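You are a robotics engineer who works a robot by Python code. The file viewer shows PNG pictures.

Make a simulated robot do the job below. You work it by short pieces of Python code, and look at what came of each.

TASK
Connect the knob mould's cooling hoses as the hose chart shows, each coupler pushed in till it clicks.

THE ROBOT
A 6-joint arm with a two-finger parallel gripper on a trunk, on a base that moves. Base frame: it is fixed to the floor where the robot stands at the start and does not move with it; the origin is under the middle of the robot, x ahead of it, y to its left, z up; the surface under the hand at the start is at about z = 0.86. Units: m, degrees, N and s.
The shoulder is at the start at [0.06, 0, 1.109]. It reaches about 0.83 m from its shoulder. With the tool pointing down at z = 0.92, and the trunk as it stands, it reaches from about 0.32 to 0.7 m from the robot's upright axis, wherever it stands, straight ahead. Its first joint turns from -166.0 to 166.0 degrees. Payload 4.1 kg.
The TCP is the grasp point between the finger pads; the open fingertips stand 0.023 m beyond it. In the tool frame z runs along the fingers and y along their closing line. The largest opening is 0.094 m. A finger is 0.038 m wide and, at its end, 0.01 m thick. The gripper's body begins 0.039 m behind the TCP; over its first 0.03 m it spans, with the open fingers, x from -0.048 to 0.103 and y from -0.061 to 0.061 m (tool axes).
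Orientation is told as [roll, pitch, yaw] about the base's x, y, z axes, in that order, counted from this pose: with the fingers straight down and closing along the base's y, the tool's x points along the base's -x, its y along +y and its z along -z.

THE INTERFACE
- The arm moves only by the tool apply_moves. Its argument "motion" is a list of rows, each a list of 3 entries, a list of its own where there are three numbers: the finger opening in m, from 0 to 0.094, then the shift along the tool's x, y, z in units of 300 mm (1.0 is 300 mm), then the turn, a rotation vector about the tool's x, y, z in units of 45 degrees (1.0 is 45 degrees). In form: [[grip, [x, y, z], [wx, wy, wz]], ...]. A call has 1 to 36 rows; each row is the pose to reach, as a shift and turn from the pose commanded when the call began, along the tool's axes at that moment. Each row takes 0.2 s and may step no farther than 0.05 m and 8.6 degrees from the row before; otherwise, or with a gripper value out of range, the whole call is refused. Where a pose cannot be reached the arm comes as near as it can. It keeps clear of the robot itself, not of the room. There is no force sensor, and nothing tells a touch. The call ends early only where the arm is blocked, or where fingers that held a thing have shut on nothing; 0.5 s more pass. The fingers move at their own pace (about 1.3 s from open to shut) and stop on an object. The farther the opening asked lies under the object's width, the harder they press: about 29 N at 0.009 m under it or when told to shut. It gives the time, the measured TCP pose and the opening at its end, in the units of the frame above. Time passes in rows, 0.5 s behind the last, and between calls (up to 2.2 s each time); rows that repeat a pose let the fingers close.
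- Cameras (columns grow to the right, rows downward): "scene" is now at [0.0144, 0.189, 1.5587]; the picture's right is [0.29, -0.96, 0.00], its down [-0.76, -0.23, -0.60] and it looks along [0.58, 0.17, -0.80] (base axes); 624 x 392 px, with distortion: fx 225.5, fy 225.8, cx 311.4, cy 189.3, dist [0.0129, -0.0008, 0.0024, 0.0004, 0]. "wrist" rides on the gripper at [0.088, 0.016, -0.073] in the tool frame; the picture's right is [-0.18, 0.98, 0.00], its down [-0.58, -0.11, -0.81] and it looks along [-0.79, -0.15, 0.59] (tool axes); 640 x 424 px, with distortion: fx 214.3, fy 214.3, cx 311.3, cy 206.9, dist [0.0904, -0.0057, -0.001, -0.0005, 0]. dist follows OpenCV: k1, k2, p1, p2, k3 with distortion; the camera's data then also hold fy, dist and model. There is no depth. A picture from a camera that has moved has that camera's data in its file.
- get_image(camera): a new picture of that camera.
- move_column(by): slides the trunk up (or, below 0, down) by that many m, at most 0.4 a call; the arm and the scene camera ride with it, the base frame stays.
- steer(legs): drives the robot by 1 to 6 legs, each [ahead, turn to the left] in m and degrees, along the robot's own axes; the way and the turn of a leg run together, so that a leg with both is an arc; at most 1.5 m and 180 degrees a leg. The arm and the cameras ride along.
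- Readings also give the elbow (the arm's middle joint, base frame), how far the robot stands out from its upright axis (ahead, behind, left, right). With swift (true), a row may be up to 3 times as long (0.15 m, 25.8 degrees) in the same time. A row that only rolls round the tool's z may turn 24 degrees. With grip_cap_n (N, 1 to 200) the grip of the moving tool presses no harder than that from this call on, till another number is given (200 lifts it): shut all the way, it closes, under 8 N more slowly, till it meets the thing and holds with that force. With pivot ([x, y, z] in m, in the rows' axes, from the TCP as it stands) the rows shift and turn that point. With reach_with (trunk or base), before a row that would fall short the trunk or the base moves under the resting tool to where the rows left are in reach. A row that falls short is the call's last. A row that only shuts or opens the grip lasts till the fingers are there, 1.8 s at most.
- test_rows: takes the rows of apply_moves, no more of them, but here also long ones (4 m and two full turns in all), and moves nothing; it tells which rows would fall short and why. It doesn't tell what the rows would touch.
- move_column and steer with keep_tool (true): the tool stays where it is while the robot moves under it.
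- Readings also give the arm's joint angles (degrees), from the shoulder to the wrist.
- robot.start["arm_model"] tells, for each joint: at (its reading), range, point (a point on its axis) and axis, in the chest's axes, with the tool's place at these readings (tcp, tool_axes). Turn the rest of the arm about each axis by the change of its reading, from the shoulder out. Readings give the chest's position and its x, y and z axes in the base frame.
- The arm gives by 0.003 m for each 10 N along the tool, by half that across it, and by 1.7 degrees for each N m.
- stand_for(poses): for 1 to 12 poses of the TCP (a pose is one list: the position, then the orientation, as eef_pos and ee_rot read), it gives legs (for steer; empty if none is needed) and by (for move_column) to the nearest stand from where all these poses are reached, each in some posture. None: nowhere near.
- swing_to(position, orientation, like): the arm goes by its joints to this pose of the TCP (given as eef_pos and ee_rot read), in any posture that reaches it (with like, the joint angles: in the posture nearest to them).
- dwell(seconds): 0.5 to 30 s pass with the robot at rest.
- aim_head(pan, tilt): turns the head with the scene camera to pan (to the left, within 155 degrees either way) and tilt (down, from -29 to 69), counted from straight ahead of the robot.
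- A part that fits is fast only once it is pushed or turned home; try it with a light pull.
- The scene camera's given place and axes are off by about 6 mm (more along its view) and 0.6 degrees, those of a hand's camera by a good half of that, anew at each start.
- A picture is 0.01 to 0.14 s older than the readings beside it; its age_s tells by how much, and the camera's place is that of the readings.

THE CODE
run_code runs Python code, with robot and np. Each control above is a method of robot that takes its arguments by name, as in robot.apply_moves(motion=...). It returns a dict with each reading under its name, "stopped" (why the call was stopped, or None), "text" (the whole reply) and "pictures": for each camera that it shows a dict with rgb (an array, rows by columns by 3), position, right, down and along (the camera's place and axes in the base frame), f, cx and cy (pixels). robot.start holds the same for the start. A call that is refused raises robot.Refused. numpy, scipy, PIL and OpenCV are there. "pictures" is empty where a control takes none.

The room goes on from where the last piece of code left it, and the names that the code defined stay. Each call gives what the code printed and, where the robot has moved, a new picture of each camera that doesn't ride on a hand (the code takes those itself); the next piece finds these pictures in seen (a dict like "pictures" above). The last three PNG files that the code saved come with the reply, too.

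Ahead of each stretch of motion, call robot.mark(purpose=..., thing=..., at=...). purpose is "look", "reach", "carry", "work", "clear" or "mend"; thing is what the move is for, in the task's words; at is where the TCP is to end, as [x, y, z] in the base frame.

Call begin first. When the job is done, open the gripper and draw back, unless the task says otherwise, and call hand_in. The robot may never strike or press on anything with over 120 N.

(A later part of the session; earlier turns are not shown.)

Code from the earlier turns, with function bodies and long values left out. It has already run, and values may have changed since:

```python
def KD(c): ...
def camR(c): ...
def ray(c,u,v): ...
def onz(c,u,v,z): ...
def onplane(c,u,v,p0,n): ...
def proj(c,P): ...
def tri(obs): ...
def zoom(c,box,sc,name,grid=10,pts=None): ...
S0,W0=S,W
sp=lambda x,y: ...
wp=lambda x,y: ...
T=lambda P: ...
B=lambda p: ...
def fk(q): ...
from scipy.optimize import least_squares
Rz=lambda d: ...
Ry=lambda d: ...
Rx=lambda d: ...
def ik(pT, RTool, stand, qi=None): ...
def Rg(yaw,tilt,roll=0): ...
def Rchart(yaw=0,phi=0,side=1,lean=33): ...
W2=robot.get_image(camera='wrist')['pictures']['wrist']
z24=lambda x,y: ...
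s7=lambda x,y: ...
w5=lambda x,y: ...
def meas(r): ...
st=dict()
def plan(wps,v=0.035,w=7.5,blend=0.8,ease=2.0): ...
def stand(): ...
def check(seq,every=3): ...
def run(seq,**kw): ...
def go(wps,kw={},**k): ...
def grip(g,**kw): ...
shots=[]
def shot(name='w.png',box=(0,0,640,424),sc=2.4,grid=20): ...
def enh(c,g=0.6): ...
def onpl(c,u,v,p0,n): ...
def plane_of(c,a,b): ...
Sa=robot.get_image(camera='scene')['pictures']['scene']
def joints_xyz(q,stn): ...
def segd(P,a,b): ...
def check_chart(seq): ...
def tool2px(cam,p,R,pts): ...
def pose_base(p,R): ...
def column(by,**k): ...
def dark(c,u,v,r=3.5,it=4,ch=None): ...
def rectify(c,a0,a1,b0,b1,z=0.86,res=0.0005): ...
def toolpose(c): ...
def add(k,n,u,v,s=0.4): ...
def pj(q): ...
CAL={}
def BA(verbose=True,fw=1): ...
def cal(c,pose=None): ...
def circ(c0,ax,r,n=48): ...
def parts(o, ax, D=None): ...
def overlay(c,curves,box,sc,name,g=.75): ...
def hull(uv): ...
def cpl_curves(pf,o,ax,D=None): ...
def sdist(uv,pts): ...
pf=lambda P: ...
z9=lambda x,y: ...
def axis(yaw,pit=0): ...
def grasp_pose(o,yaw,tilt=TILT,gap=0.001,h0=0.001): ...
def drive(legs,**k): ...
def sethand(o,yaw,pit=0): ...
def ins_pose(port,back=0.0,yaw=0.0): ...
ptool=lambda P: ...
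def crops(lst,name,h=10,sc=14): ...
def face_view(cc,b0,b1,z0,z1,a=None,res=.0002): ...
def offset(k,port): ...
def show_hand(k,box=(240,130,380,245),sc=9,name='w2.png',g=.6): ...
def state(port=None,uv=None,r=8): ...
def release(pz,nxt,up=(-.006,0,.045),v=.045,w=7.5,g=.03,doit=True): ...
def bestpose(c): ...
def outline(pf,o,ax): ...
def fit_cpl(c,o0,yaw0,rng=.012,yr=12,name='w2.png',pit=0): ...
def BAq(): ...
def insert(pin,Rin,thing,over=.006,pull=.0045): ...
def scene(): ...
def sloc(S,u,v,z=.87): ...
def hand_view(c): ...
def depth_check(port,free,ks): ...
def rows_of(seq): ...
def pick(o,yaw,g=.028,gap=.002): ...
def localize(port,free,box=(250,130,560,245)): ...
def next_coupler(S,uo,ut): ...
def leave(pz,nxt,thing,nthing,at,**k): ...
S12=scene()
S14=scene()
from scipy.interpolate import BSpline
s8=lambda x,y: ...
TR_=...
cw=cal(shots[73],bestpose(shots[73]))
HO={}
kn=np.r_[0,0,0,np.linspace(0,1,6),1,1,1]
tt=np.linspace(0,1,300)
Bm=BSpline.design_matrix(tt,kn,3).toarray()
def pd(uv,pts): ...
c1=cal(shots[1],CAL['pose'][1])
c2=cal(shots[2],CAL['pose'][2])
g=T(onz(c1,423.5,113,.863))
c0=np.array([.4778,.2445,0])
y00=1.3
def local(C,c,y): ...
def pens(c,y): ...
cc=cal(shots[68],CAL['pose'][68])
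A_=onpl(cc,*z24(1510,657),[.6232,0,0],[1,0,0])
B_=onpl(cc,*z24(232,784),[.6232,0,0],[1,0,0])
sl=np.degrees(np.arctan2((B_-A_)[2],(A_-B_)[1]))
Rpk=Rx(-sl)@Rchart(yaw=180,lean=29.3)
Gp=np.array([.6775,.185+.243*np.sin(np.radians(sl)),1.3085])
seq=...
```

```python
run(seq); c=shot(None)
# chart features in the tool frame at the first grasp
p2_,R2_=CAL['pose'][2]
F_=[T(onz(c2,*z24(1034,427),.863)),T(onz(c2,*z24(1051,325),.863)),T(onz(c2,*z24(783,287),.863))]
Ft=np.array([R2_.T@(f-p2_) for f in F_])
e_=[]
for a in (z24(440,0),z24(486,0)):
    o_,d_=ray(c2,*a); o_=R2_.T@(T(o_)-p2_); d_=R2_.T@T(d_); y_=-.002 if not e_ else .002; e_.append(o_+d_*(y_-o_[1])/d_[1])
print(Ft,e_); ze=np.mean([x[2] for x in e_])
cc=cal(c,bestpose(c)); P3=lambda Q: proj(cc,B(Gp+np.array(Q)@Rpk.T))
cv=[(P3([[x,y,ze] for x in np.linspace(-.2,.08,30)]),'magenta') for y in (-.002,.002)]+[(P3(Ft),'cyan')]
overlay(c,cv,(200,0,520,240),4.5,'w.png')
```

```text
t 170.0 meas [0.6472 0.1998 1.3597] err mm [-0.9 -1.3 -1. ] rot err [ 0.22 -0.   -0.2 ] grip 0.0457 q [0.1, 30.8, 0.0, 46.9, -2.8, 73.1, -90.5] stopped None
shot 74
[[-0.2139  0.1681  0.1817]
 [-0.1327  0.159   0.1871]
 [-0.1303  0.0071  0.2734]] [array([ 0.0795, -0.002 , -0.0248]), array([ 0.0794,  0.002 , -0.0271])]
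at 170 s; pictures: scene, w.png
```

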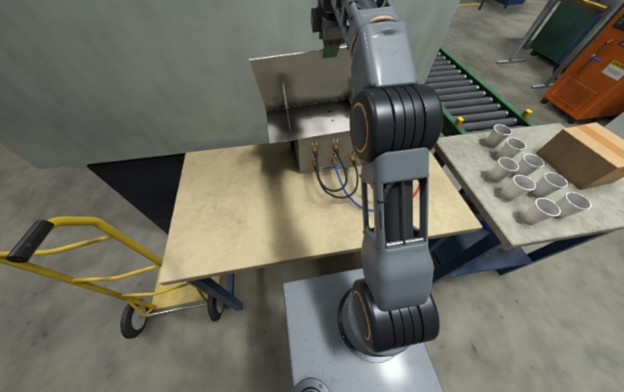

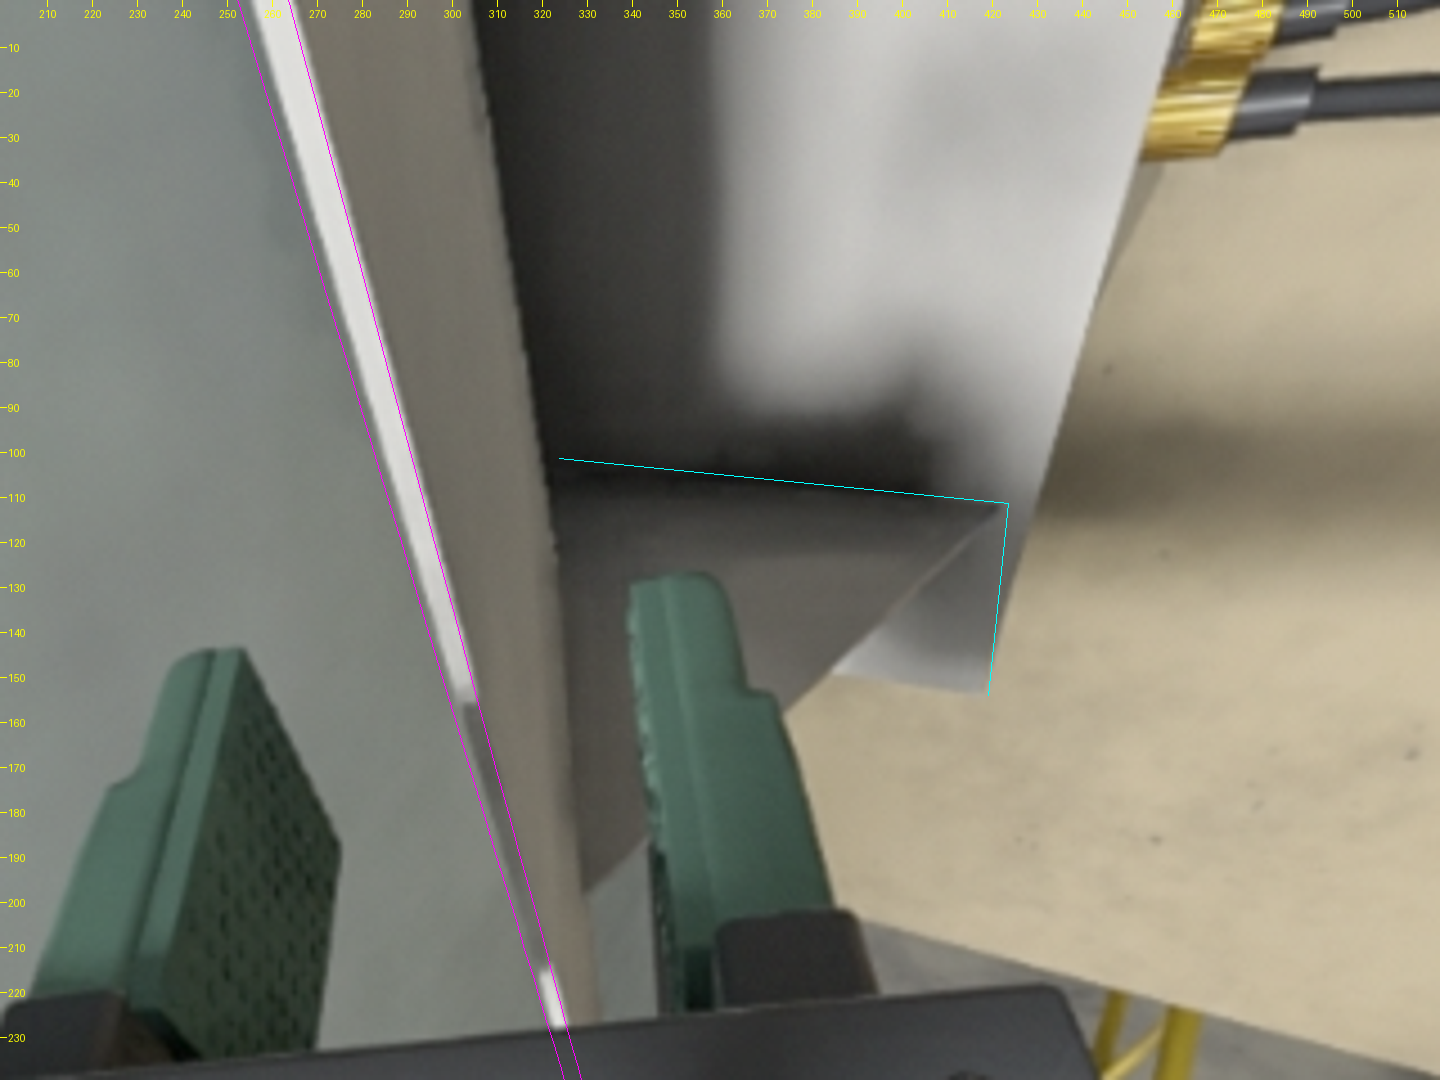

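```python
run(plan([(Gp,Rpk,.03)],v=.02,ease=1.2)+[(Gp,Rpk,0.0)]); c=shot(None)
cv=[(ptool(np.array([[x,y,ze] for x in np.linspace(-.2,.08,30)])),'magenta') for y in (-.002,.002)]+[(ptool(Ft),'cyan')]
overlay(c,cv,(170,0,520,240),4.2,'w.png')
yf=y00-18; cf=c0+[-.034,-.003,0]
goff=Rz(y00).T@(np.array([.5172,.2475,0])-c0); print(goff)
def tcp_for(c_,y,z): return np.r_[(c_+Rz(y)@goff)[:2],z]
cd=np.array([.327,.315,0]); yd=-7
wps=[(Gp+[-.005,0,.03],Rchart(yaw=180,lean=29.8),0.0,.02),([.64,.205,1.345],Rchart(yaw=176,lean=29.8)),([.555,.23,1.345],Rchart(yaw=135,lean=29.8)),([.535,.24,1.34],Rchart(yaw=85,lean=27,phi=-6)),([.485,.255,1.345],Rchart(yaw=45,lean=19,phi=-3)),([.425,.28,1.335],Rchart(yaw=5,lean=19)),
     (tcp_for(cd,yd,1.285),Rchart(yaw=yd,lean=29.8))]
sA=plan(wps,v=.04,w=7.8,blend=.6)
sv=dict(st); st['p'],st['R'],st['g']=sA[-1]
sB=plan([(tcp_for(cd,yd,1.112),Rchart(yaw=yd,lean=29.8))],v=.03); st.update(sv)
print(len(sA),len(sB)); check_chart(sA+sB); print(robot.test_rows(motion=rows_of((sA+sB)[::2]+[sB[-1]]))['text'],robot.test_rows(motion=rows_of(sA))['text'])
for n,C in HO.items():
    L=local(C,cd,yd); print(n,np.hypot(np.maximum(0,L[:,0]-.095),np.maximum(0,np.abs(L[:,1])-.21)).min())
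```

```text
t 172.2 meas [0.6774 0.197  1.3093] err mm [-0.1 -1.3  0.8] rot err [-0.18 -0.2  -0.19] grip 0.0027 q [0.2, 35.8, 0.0, 47.7, -3.2, 67.1, -90.3] stopped None
shot 75
[0.0395 0.0021 0.    ]
29 8
0 [0.6766 0.1983 1.3133] [  0.4  35.4  47.7  -2.3  67.5 -90.7] 0.0 amax 0.817 amin 0.623 zmin 1.057 mould 0.000 upper 0.407 fore 0.150
1 [0.6722 0.1987 1.3271] [  0.7  34.9  46.1  -1.   69.4 -90.6] 0.0 amax 0.814 amin 0.618 zmin 1.077 mould 0.009 upper 0.403 fore 0.150
2 [0.6548 0.2021 1.3402] [  0.2  30.6  50.8  -1.5  68.9 -87.3] 0.0 amax 0.807 amin 0.593 zmin 1.094 mould 0.024 upper 0.404 fore 0.150
3 [0.6319 0.2076 1.3446] [ -1.4  25.   58.6  -5.4  67.  -79.1] 0.0 amax 0.804 amin 0.549 zmin 1.099 mould 0.029 upper 0.405 fore 0.150
4 [0.6149 0.2124 1.345 ] [ -3.3  21.7  63.4 -10.4  66.9 -68.8] 0.0 amax 0.810 amin 0.506 zmin 1.099 mould 0.029 upper 0.394 fore 0.150
5 [0.5991 0.217  1.345 ] [ -5.3  19.3  66.8 -15.1  68.  -58.4] 0.0 amax 0.814 amin 0.466 zmin 1.099 mould 0.029 upper 0.373 fore 0.150
6 [0.5832 0.2217 1.345 ] [ -7.3  17.4  69.5 -19.3  70.1 -48.4] 0.0 amax 0.815 amin 0.428 zmin 1.099 mould 0.029 upper 0.344 fore 0.150
7 [0.5677 0.2263 1.345 ] [ -9.2  16.   71.4 -22.8  73.  -38.8] 0.0 amax 0.812 amin 0.394 zmin 1.099 mould 0.029 upper 0.310 fore 0.150
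8 [0.5562 0.2299 1.3447] [-10.7  15.6  72.1 -25.3  76.3 -29.9] 0.0 amax 0.809 amin 0.367 zmin 1.098 mould 0.029 upper 0.277 fore 0.150
9 [0.5511 0.2319 1.344 ] [-11.6  16.3  71.1 -26.8  79.7 -21.9] 0.0 amax 0.810 amin 0.352 zmin 1.094 mould 0.028 upper 0.246 fore 0.150
10 [0.5479 0.2336 1.3432] [-12.3  17.5  69.6 -27.8  83.1 -14.3] 0.0 amax 0.809 amin 0.344 zmin 1.089 mould 0.027 upper 0.218 fore 0.150
11 [0.5446 0.2352 1.3424] [-12.8  18.8  67.8 -28.3  86.6  -6.9] 0.0 amax 0.804 amin 0.339 zmin 1.084 mould 0.027 upper 0.192 fore 0.147
12 [0.5414 0.2368 1.3416] [-13.1  20.2  65.9 -28.5  90.1   0.2] 0.0 amax 0.794 amin 0.331 zmin 1.079 mould 0.026 upper 0.171 fore 0.129
13 [0.5381 0.2384 1.3408] [-13.3  21.6  63.9 -28.2  93.6   7.1] 0.0 amax 0.781 amin 0.325 zmin 1.074 mould 0.027 upper 0.156 fore 0.116
14 [0.5335 0.2403 1.3404] [-13.3  22.7  62.1 -27.5  97.1  13.9] 0.0 amax 0.769 amin 0.321 zmin 1.070 mould 0.026 upper 0.149 fore 0.109
15 [0.5258 0.2428 1.3409] [-13.2  23.3  60.9 -25.9 100.6  20.7] 0.0 amax 0.768 amin 0.318 zmin 1.067 mould 0.027 upper 0.150 fore 0.110
16 [0.5168 0.2455 1.3418] [-13.   23.4  60.2 -23.8 103.7  27.5] 0.0 amax 0.761 amin 0.302 zmin 1.065 mould 0.027 upper 0.160 fore 0.116
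17 [0.5077 0.2482 1.3427] [-12.6  23.3  59.9 -21.3 106.4  34.4] 0.0 amax 0.751 amin 0.289 zmin 1.065 mould 0.027 upper 0.176 fore 0.119
18 [0.4986 0.2509 1.3436] [-12.1  22.9  60.  -18.5 108.6  41.5] 0.0 amax 0.738 amin 0.281 zmin 1.065 mould 0.025 upper 0.198 fore 0.122
19 [0.4893 0.2538 1.3443] [-11.6  22.2  60.6 -15.5 110.4  48.8] 0.0 amax 0.722 amin 0.277 zmin 1.066 mould 0.030 upper 0.222 fore 0.125
20 [0.4792 0.2575 1.3439] [-11.2  21.2  62.1 -12.7 111.5  56.5] 0.0 amax 0.700 amin 0.276 zmin 1.067 mould 0.037 upper 0.246 fore 0.127
21 [0.4682 0.262  1.3422] [-11.1  19.8  64.2  -9.9 112.3  64.5] 0.0 amax 0.673 amin 0.277 zmin 1.067 mould 0.042 upper 0.267 fore 0.129
22 [0.457  0.2667 1.3403] [-10.8  18.3  66.7  -7.  112.6  72.6] 0.0 amax 0.643 amin 0.282 zmin 1.067 mould 0.044 upper 0.283 fore 0.131
23 [0.4459 0.2713 1.3385] [-10.6  16.6  69.4  -4.  112.4  80.6] 0.0 amax 0.609 amin 0.290 zmin 1.067 mould 0.045 upper 0.294 fore 0.132
24 [0.4343 0.2762 1.3362] [-10.3  14.6  72.5  -0.9 111.9  88.6] 0.0 amax 0.572 amin 0.300 zmin 1.067 mould 0.063 upper 0.299 fore 0.132
25 [0.4184 0.2839 1.3279] [-10.5  12.3  77.2   2.3 110.9  96.4] 0.0 amax 0.526 amin 0.300 zmin 1.063 mould 0.100 upper 0.288 fore 0.134
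26 [0.3938 0.2972 1.3083] [-11.6   9.8  84.6   6.  109.6 103.8] 0.0 amax 0.472 amin 0.269 zmin 1.050 mould 0.155 upper 0.245 fore 0.135
27 [0.3733 0.3085 1.2909] [-12.6   8.1  90.6   9.2 108.4 109. ] 0.0 amax 0.451 amin 0.217 zmin 1.042 mould 0.191 upper 0.209 fore 0.136
28 [0.3664 0.3123 1.285 ] [-12.9   7.6  92.5  10.3 107.9 110.7] 0.0 amax 0.444 amin 0.200 zmin 1.039 mould 0.203 upper 0.197 fore 0.136
29 [0.3664 0.3123 1.2778] [-12.9   7.7  93.6  10.2 106.7 110.5] 0.0 amax 0.444 amin 0.200 zmin 1.032 mould 0.203 upper 0.202 fore 0.137
30 [0.3664 0.3123 1.2562] [-12.9   8.1  96.7  10.  103.2 109.8] 0.0 amax 0.444 amin 0.200 zmin 1.011 mould 0.203 upper 0.213 fore 0.142
31 [0.3664 0.3123 1.2273] [-12.9   9.2 100.4   9.9  98.6 109. ] 0.0 amax 0.444 amin 0.200 zmin 0.982 mould 0.203 upper 0.227 fore 0.145
32 [0.3664 0.3123 1.1985] [-12.9  10.6 103.7   9.8  94.  108.2] 0.0 amax 0.444 amin 0.200 zmin 0.953 mould 0.203 upper 0.242 fore 0.148
33 [0.3664 0.3123 1.1697] [-12.9  12.4 106.5   9.8  89.4 107.4] 0.0 amax 0.444 amin 0.200 zmin 0.924 mould 0.203 upper 0.256 fore 0.149
34 [0.3664 0.3123 1.1408] [-12.9  14.7 108.8   9.8  84.9 106.6] 0.0 amax 0.444 amin 0.200 zmin 0.895 mould 0.203 upper 0.270 fore 0.150
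35 [0.3664 0.3123 1.1192] [-12.9  16.6 110.3   9.9  81.5 106. ] 0.0 amax 0.444 amin 0.200 zmin 0.874 mould 0.203 upper 0.281 fore 0.150
36 [0.3664 0.3123 1.112 ] [-12.9  17.3 110.8   9.9  80.4 105.8] 0.0 amax 0.444 amin 0.200 zmin 0.866 mould 0.203 upper 0.285 fore 0.150
every row is in reach every row is in reach
blue 0.02323066133168871
red 0.07216446267681982
k46 0.0536924722176457
k12 0.03241292258929576
at 172 s; pictures: scene, w.png
```

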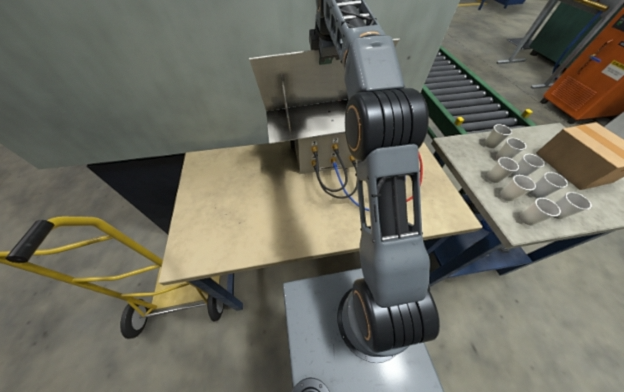

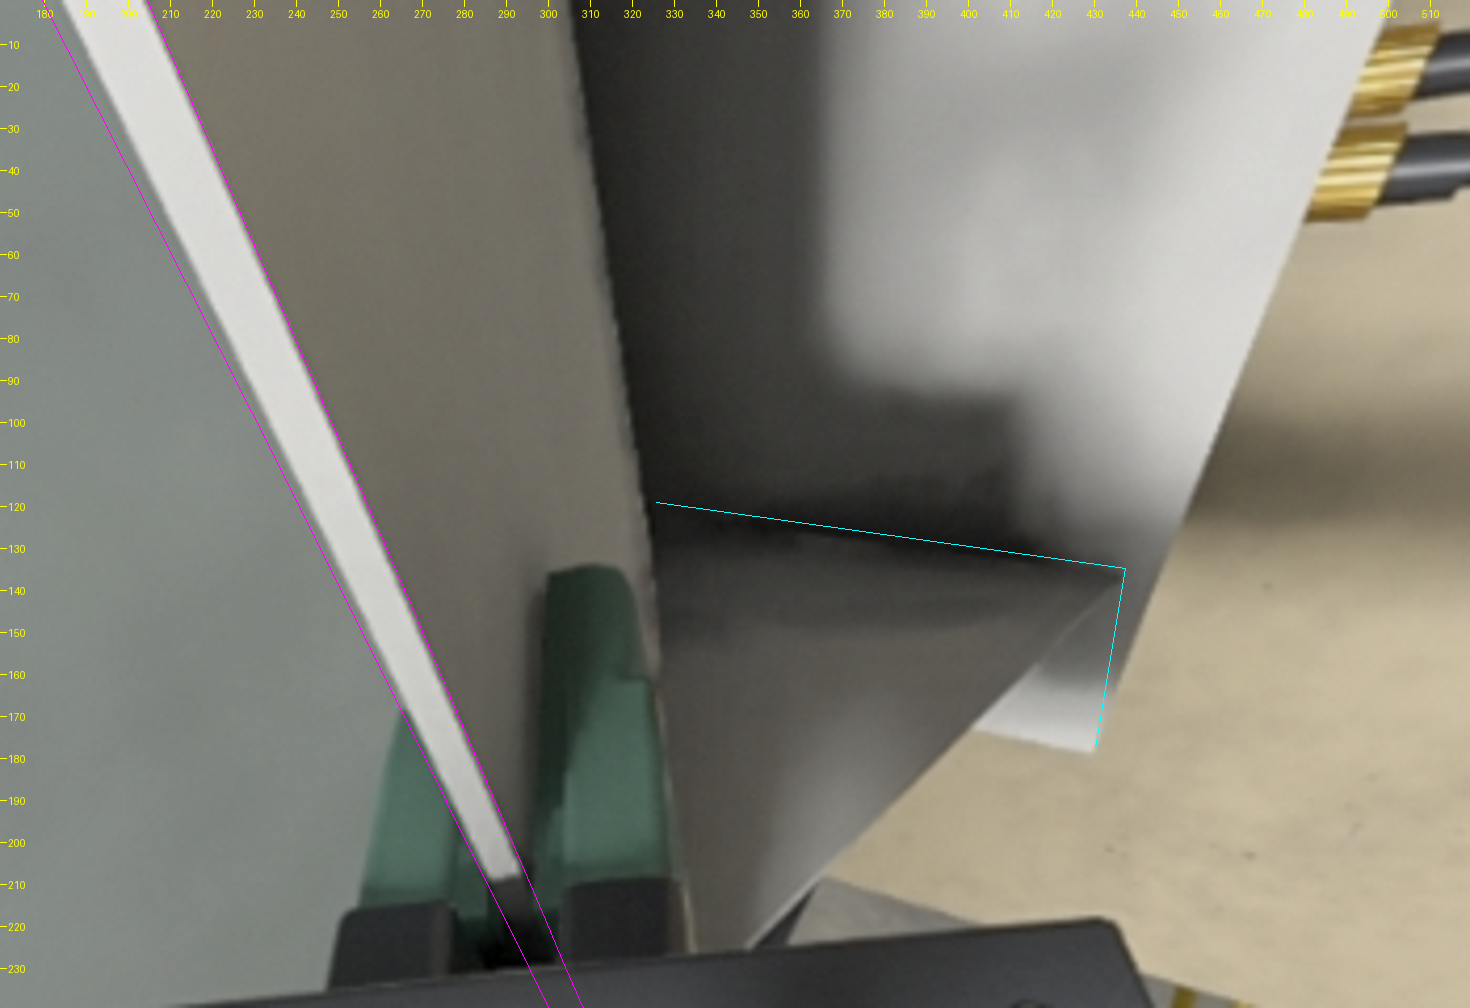

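```python
cd=np.array([.334,.318,0])
wps[-1]=(tcp_for(cd,yd,1.285),Rchart(yaw=yd,lean=29.8))
seq=plan(wps+[(tcp_for(cd,yd,1.112),Rchart(yaw=yd,lean=29.8),0.0,.032)],v=.04,w=7.8,blend=.6); print(len(seq)); assert len(seq)<=36
t=robot.test_rows(motion=rows_of(seq))['text']; assert 'every row' in t,t
robot.mark(purpose='carry',thing='hose chart back to its place',at=[float(x) for x in B(tcp_for(cf,yf,1.104))])
run(seq); c=shot()
```

```text
34
t 179.4 meas [0.3724 0.3136 1.1127] err mm [-1.1 -1.6  0.7] rot err [-0.33 -0.26  0.1 ] grip 0.0027 q [-13.1, 18.1, 0.0, 109.3, 9.5, 80.7, 106.2] stopped None
shot 76
at 179 s; pictures: scene, w.png
```

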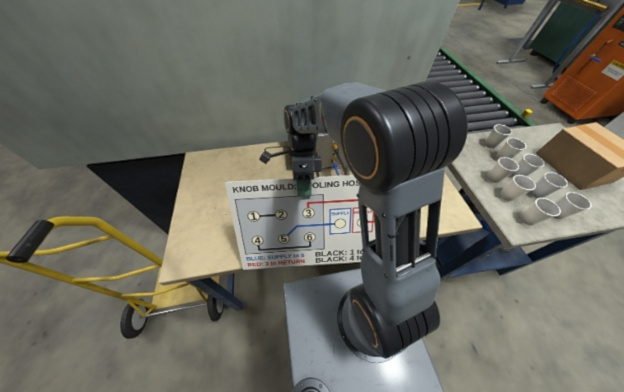

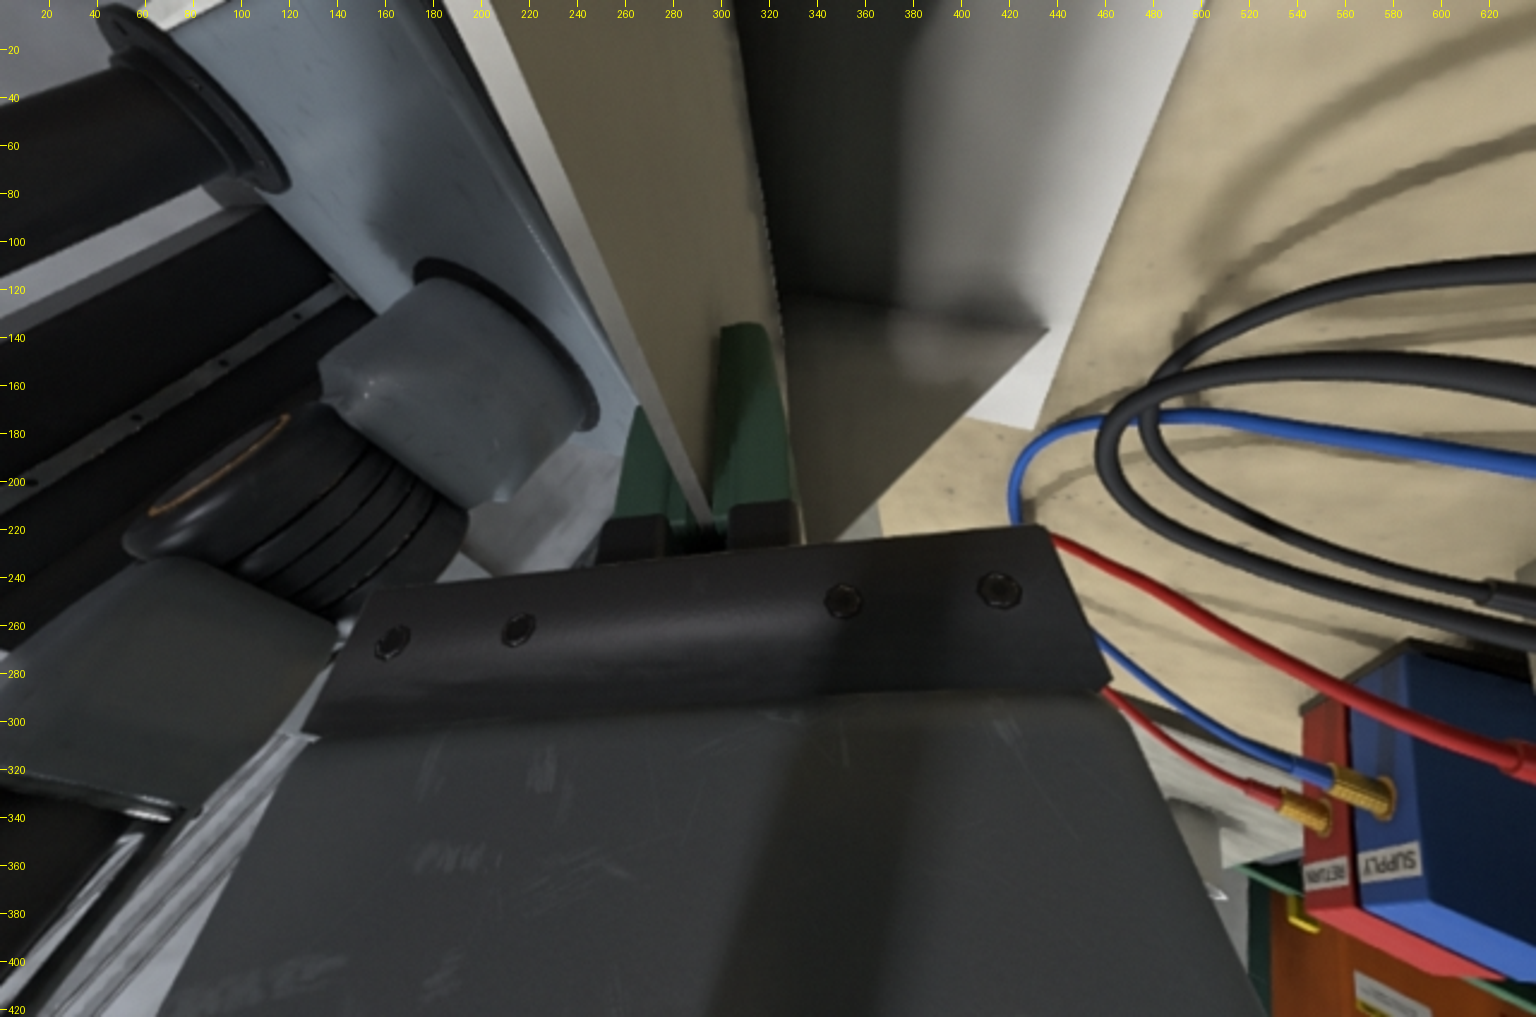

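```python
Rf=Rchart(yaw=yf,lean=30.1); xf=axis(yf); zf=1.1043
seq=plan([(tcp_for(cf-xf*.095,yf,zf+.0005),Rf,0.0,.018),(tcp_for(cf-xf*.03,yf,zf),Rf,0.0,.012)],ease=1.2,blend=.3)
t=robot.test_rows(motion=rows_of(seq))['text']; assert 'every row' in t,t
run(seq); c=shot()
```

```text
t 181.9 meas [0.4537 0.2403 1.1046] err mm [ 0.2 -0.5  0.3] rot err [-0.23  0.28 -0.3 ] grip 0.0027 q [-0.7, 29.9, 0.0, 92.8, 8.5, 86.3, 105.0] stopped None
shot 77
at 182 s; pictures: scene, w.png
```

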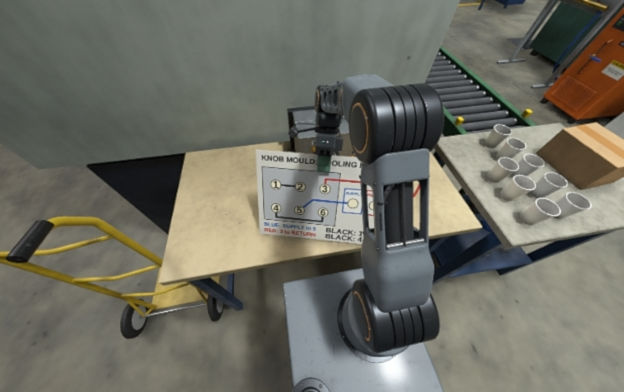

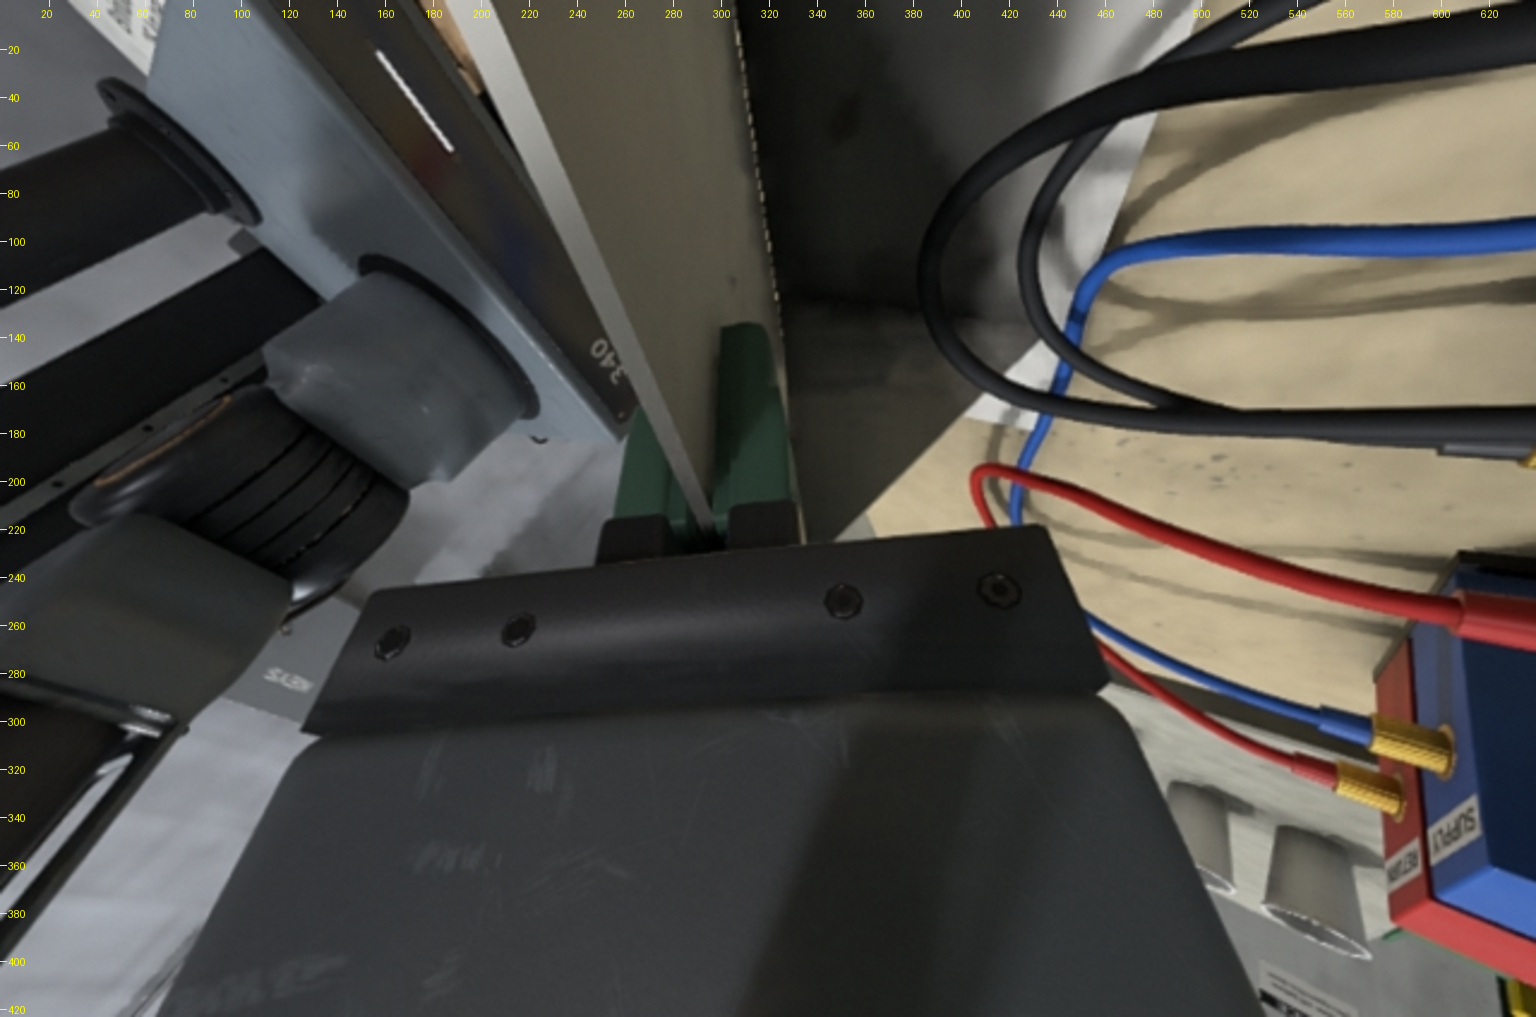

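```python
cf2=cf+[.004,.001,0]
go([(tcp_for(cf2,yf,zf-.0012),Rchart(yaw=yf,lean=29.8),0.0,.009)],ease=1.2); c=shot()
```

```text
t 183.2 meas [0.4853 0.2314 1.1029] err mm [-0.9 -1.7 -0.2] rot err [ 0.21  0.35 -0.3 ] grip 0.0027 q [0.3, 35.5, 0.0, 83.8, 8.4, 89.7, 104.4] stopped None
shot 78
at 183 s; pictures: scene, w.png
```

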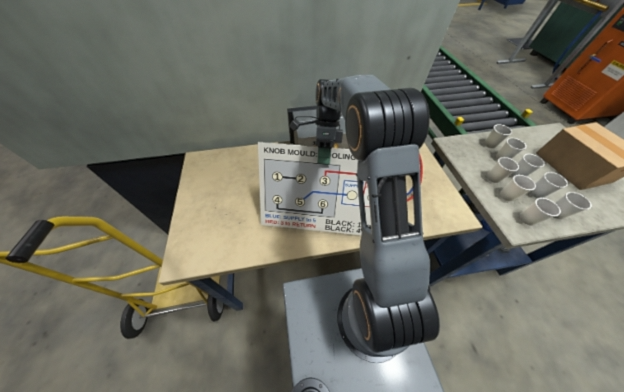

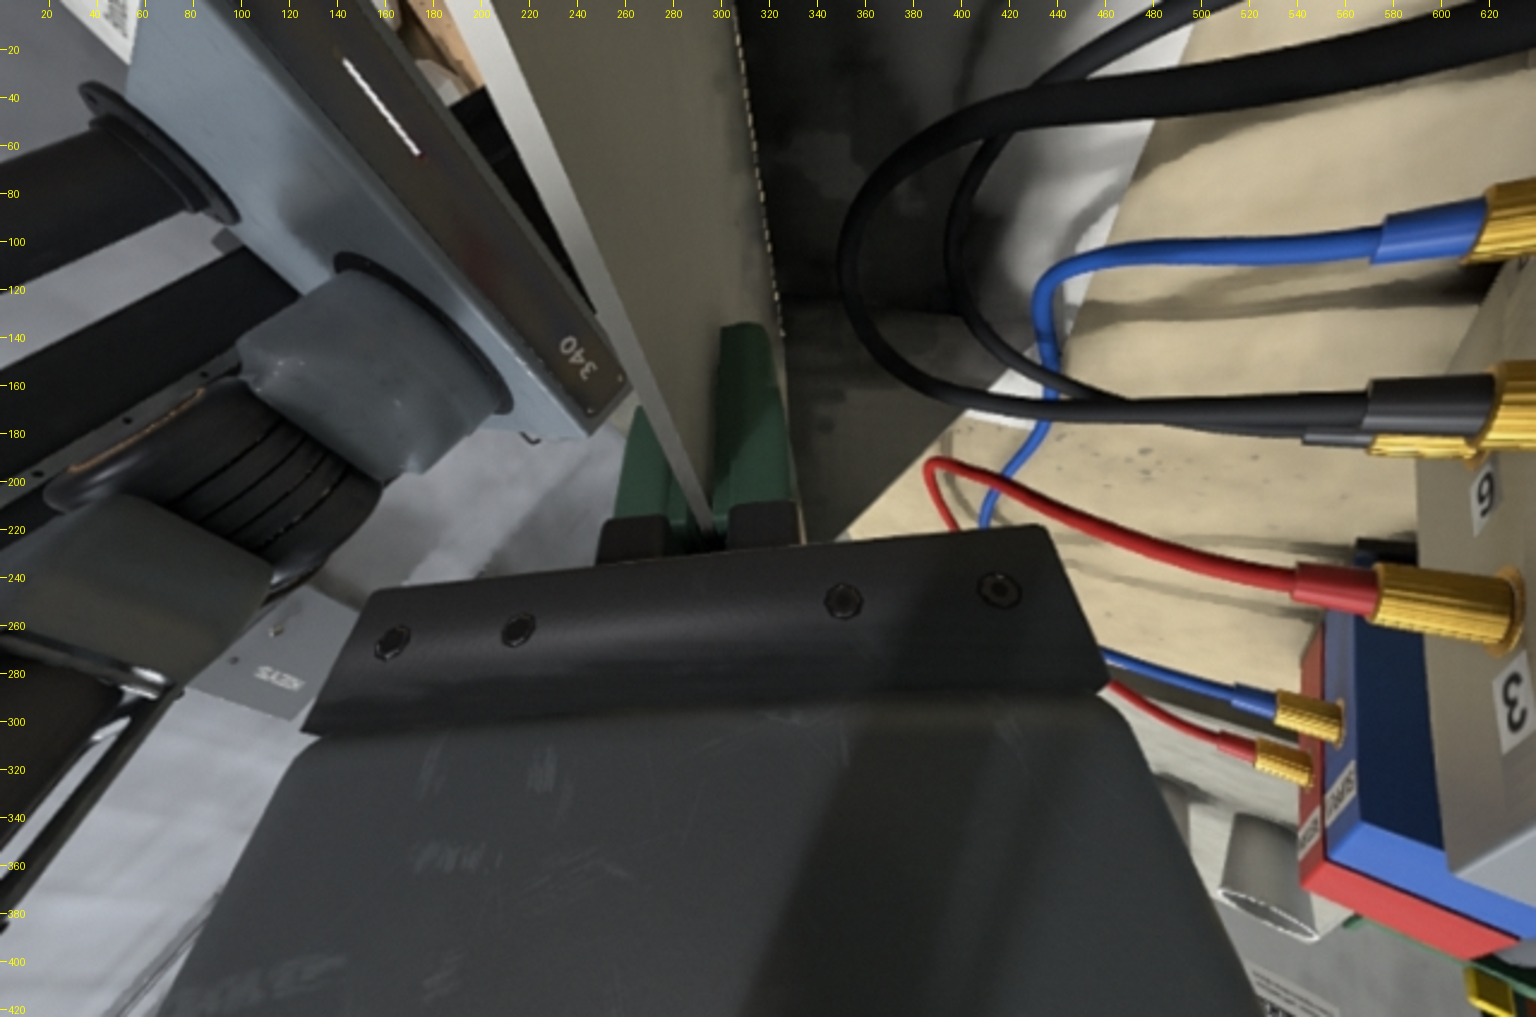

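```python
Rr=st['R']; p0_=st['p'].copy(); pend=p0_-Rr[:,2]*.085+[-.02,.015,.06]
robot.mark(purpose='clear',thing='hose chart',at=[float(x) for x in B(pend)])
run([(p0_,Rr,.045)]); ca=shot(None)
seq=plan([(p0_-Rr[:,2]*.075,Rr,.06,.03),(pend,Rchart(yaw=yf+8,lean=8),.094)],v=.035,blend=.4)
t=robot.test_rows(motion=rows_of(seq))['text']; assert 'every row' in t,t
run(seq); c=shot()
cc=cal(c,bestpose(c)); pg_,Rg_=bestpose(shots[78]); P3=lambda Q: proj(cc,B(pg_+np.array(Q)@Rg_.T))
cv=[(P3([[x,0,ze] for x in np.linspace(-.21,.08,30)]),'magenta'),(P3(Ft),'cyan')]
for n in ('sup','ret','p1','p2','p3','p4','p5','p6'): cv.append((proj(cc,B(circ(CAL['X'][n]-[.0203,0,0],np.array([1.,0,0]),.01))),'lime'))
overlay(c,cv,(240,0,500,235),5.5,'w2.png')
S15=scene(); zoom(S15,(200,70,500,280),5,'s.png')
```

```text
t 184.4 meas [0.4851 0.2336 1.1041] err mm [-1.1  0.4  1. ] rot err [-0.35  0.21 -0.1 ] grip 0.0454 q [0.1, 35.4, 0.0, 83.9, 7.9, 89.6, 104.7] stopped None
shot 79
t 186.4 meas [0.5064 0.2351 1.2373] err mm [-0.3 -0.9  0.4] rot err [-0.08  0.11 -0.2 ] grip 0.0939 q [-2.7, 20.9, 0.0, 79.1, 1.5, 87.9, 101.5] stopped None
shot 80
at 186 s; pictures: scene, w.png, w2.png, s.png
```

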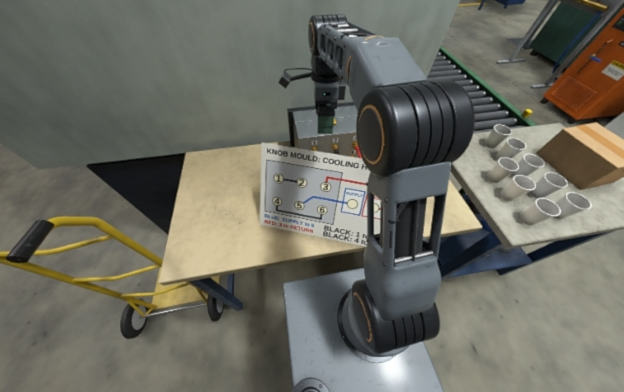

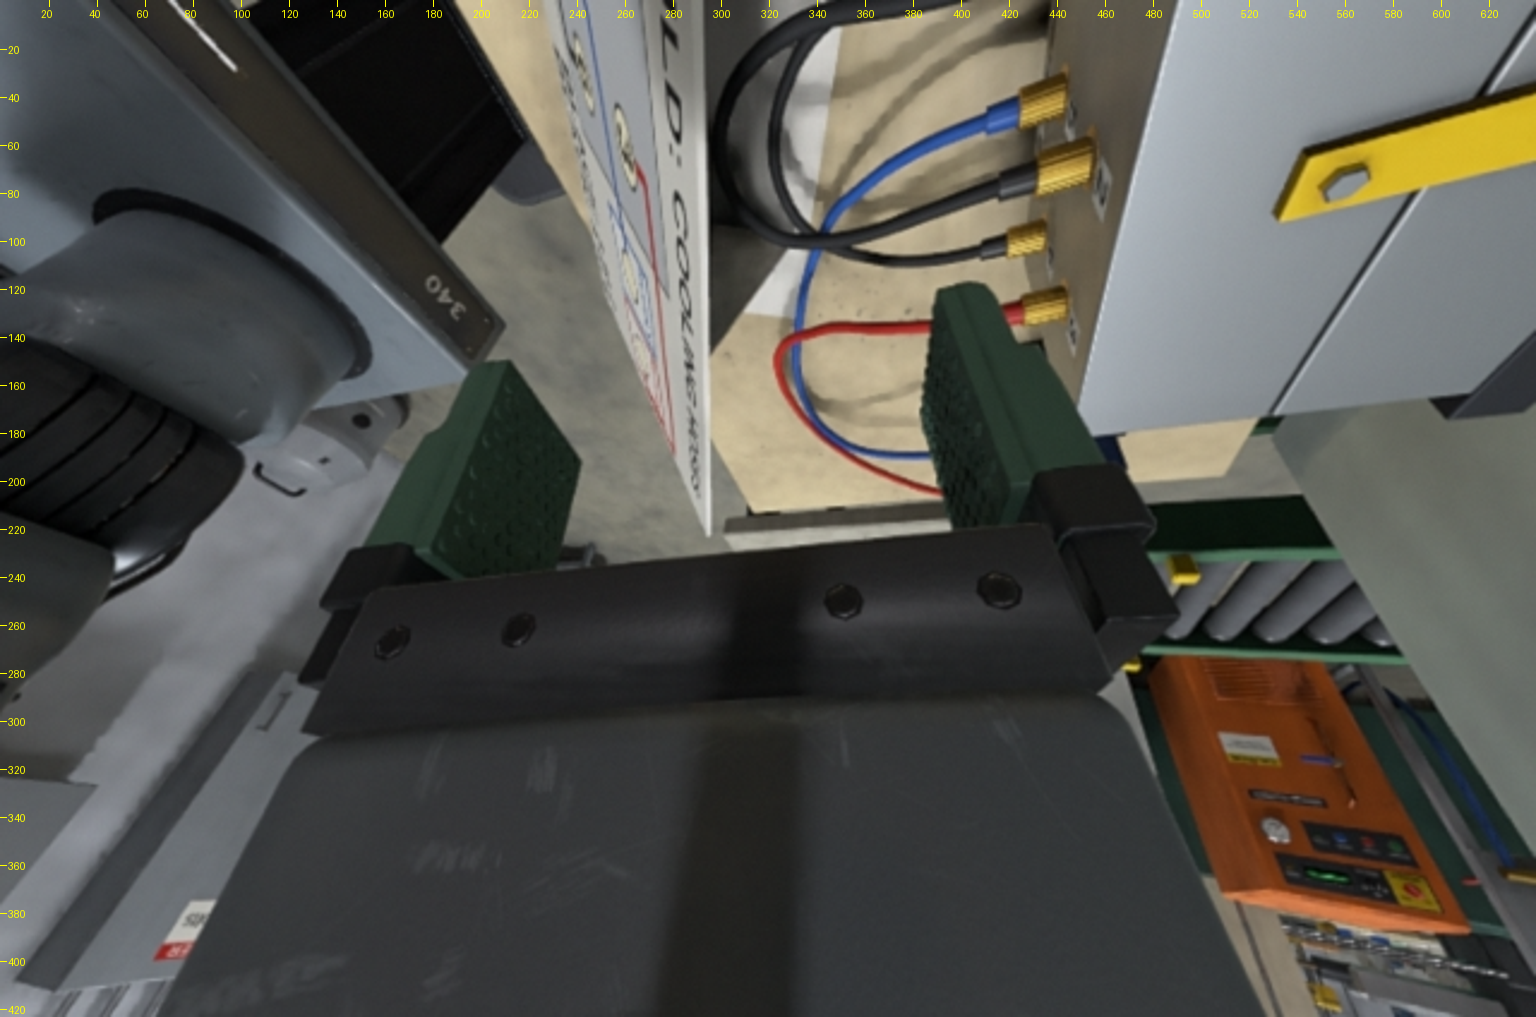

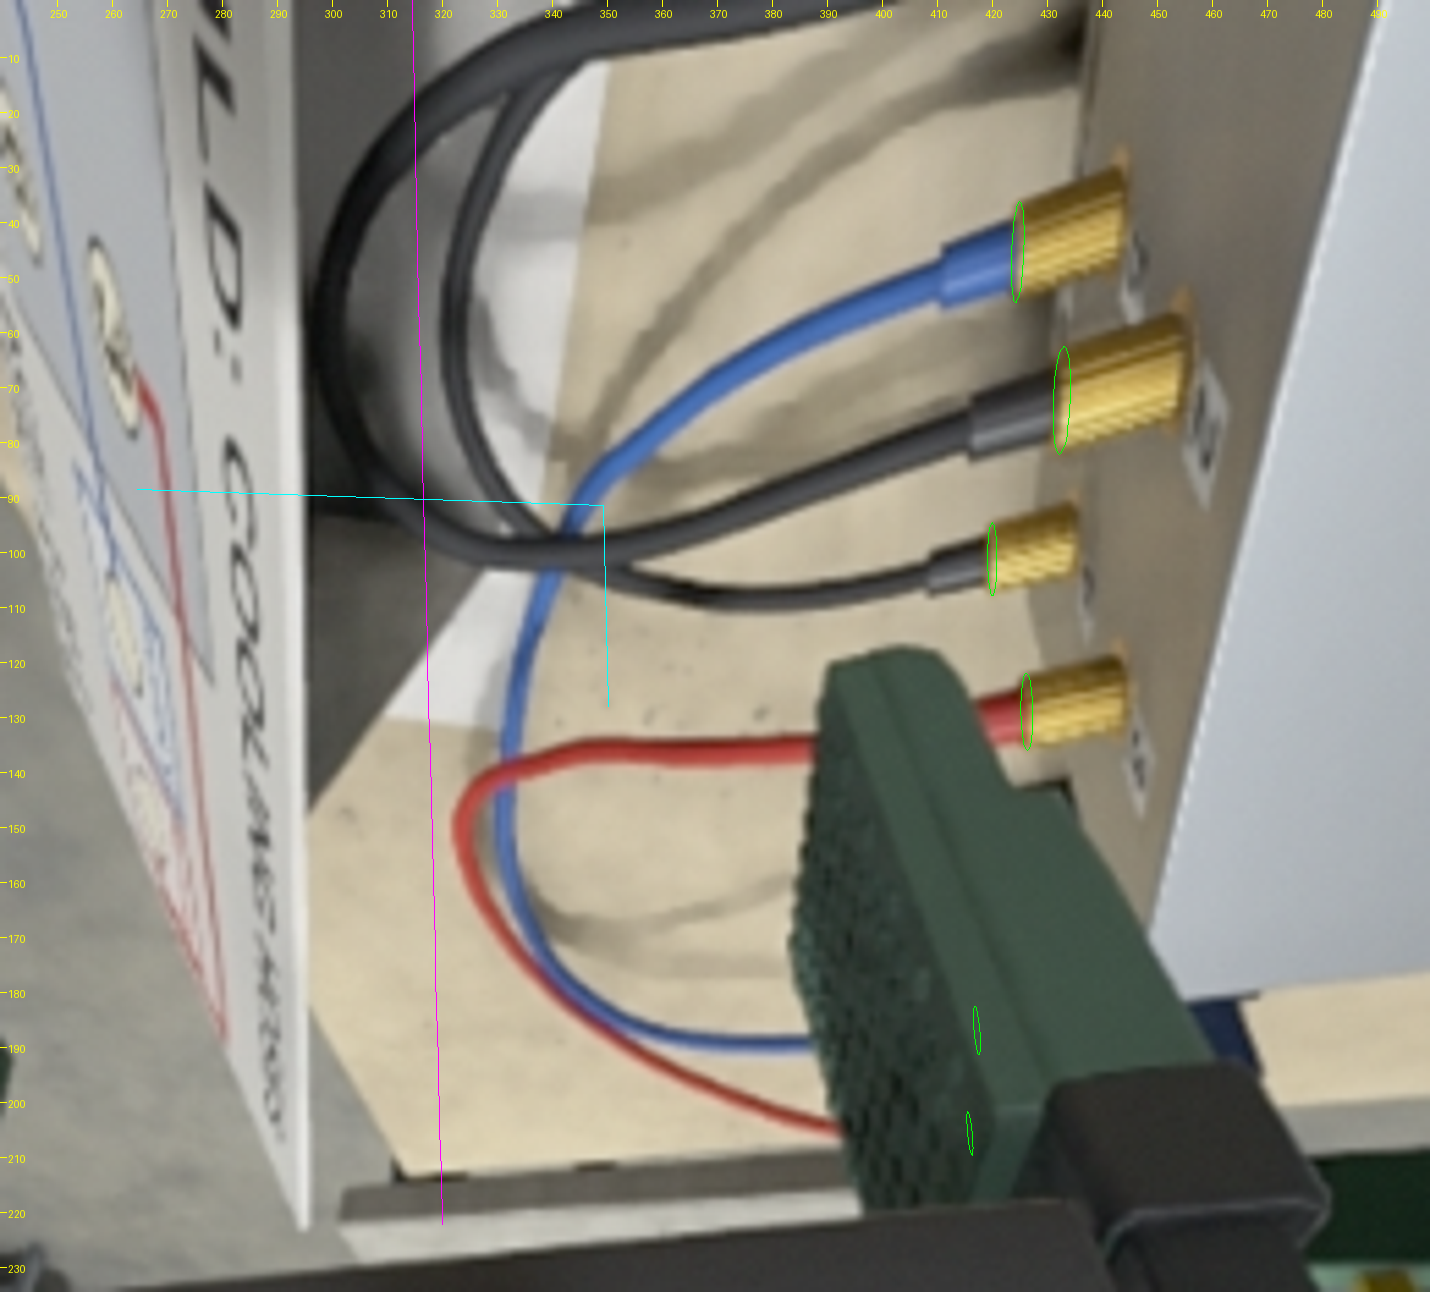

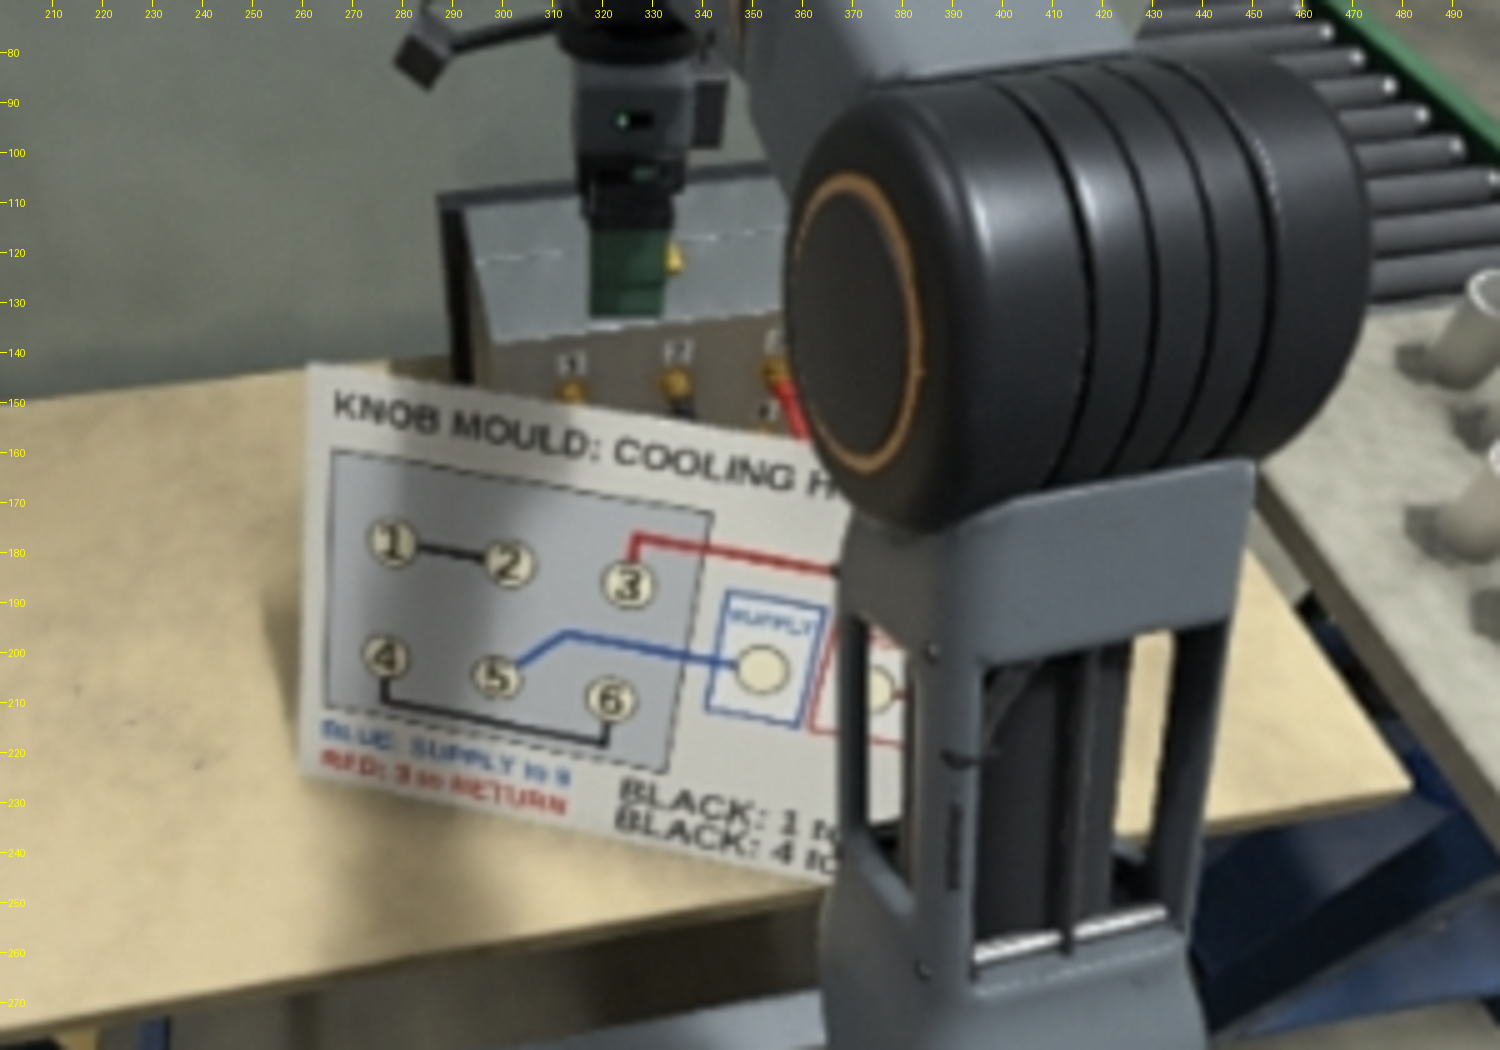

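```python
zoom(enh(shots[79],.8),(160,0,640,300),3.2,'w.png')
zoom(Sa,(240,135,350,240),10,'s2.png',grid=5)
c=shots[80]; cc=cal(c,bestpose(c))
A_=T(onz(cc,292.3,2,1.127)); B_=T(onz(cc,294.7,222.5,1.127)); print('top edge',A_,B_,np.degrees(np.arctan2((B_-A_)[0],(A_-B_)[1])))
print('scene TL',sloc(S15,261,141.5,1.127),'BL',sloc(S15,259.3,223.7,.862))
print('orig TL',sloc(Sa,248.5,152,1.127),'BL',sloc(Sa,266.5,237,.862))
print('orig TR',T(onz(cal(W2,CAL['pose']['W2']),*z24(379,439),1.127)),T(onz(cal(W0,CAL['pose']['W0']),*w5(453,618),1.127)),'TL',T(onz(cal(W2,CAL['pose']['W2']),*z24(1158,307),1.127)))
```

```text
top edge [0.5014 0.2863 1.127 ] [0.3934 0.0347 1.127 ] -23.243364719217585
scene TL [0.5549 0.4186 1.127 ] BL [0.4168 0.4774 0.862 ]
orig TL [0.5325 0.4577 1.127 ] BL [0.3764 0.4547 0.862 ]
orig TR [0.536  0.0394 1.127 ] [0.5361 0.0358 1.127 ] TL [0.526  0.4555 1.127 ]
at 186 s; pictures: w.png, s2.png
```

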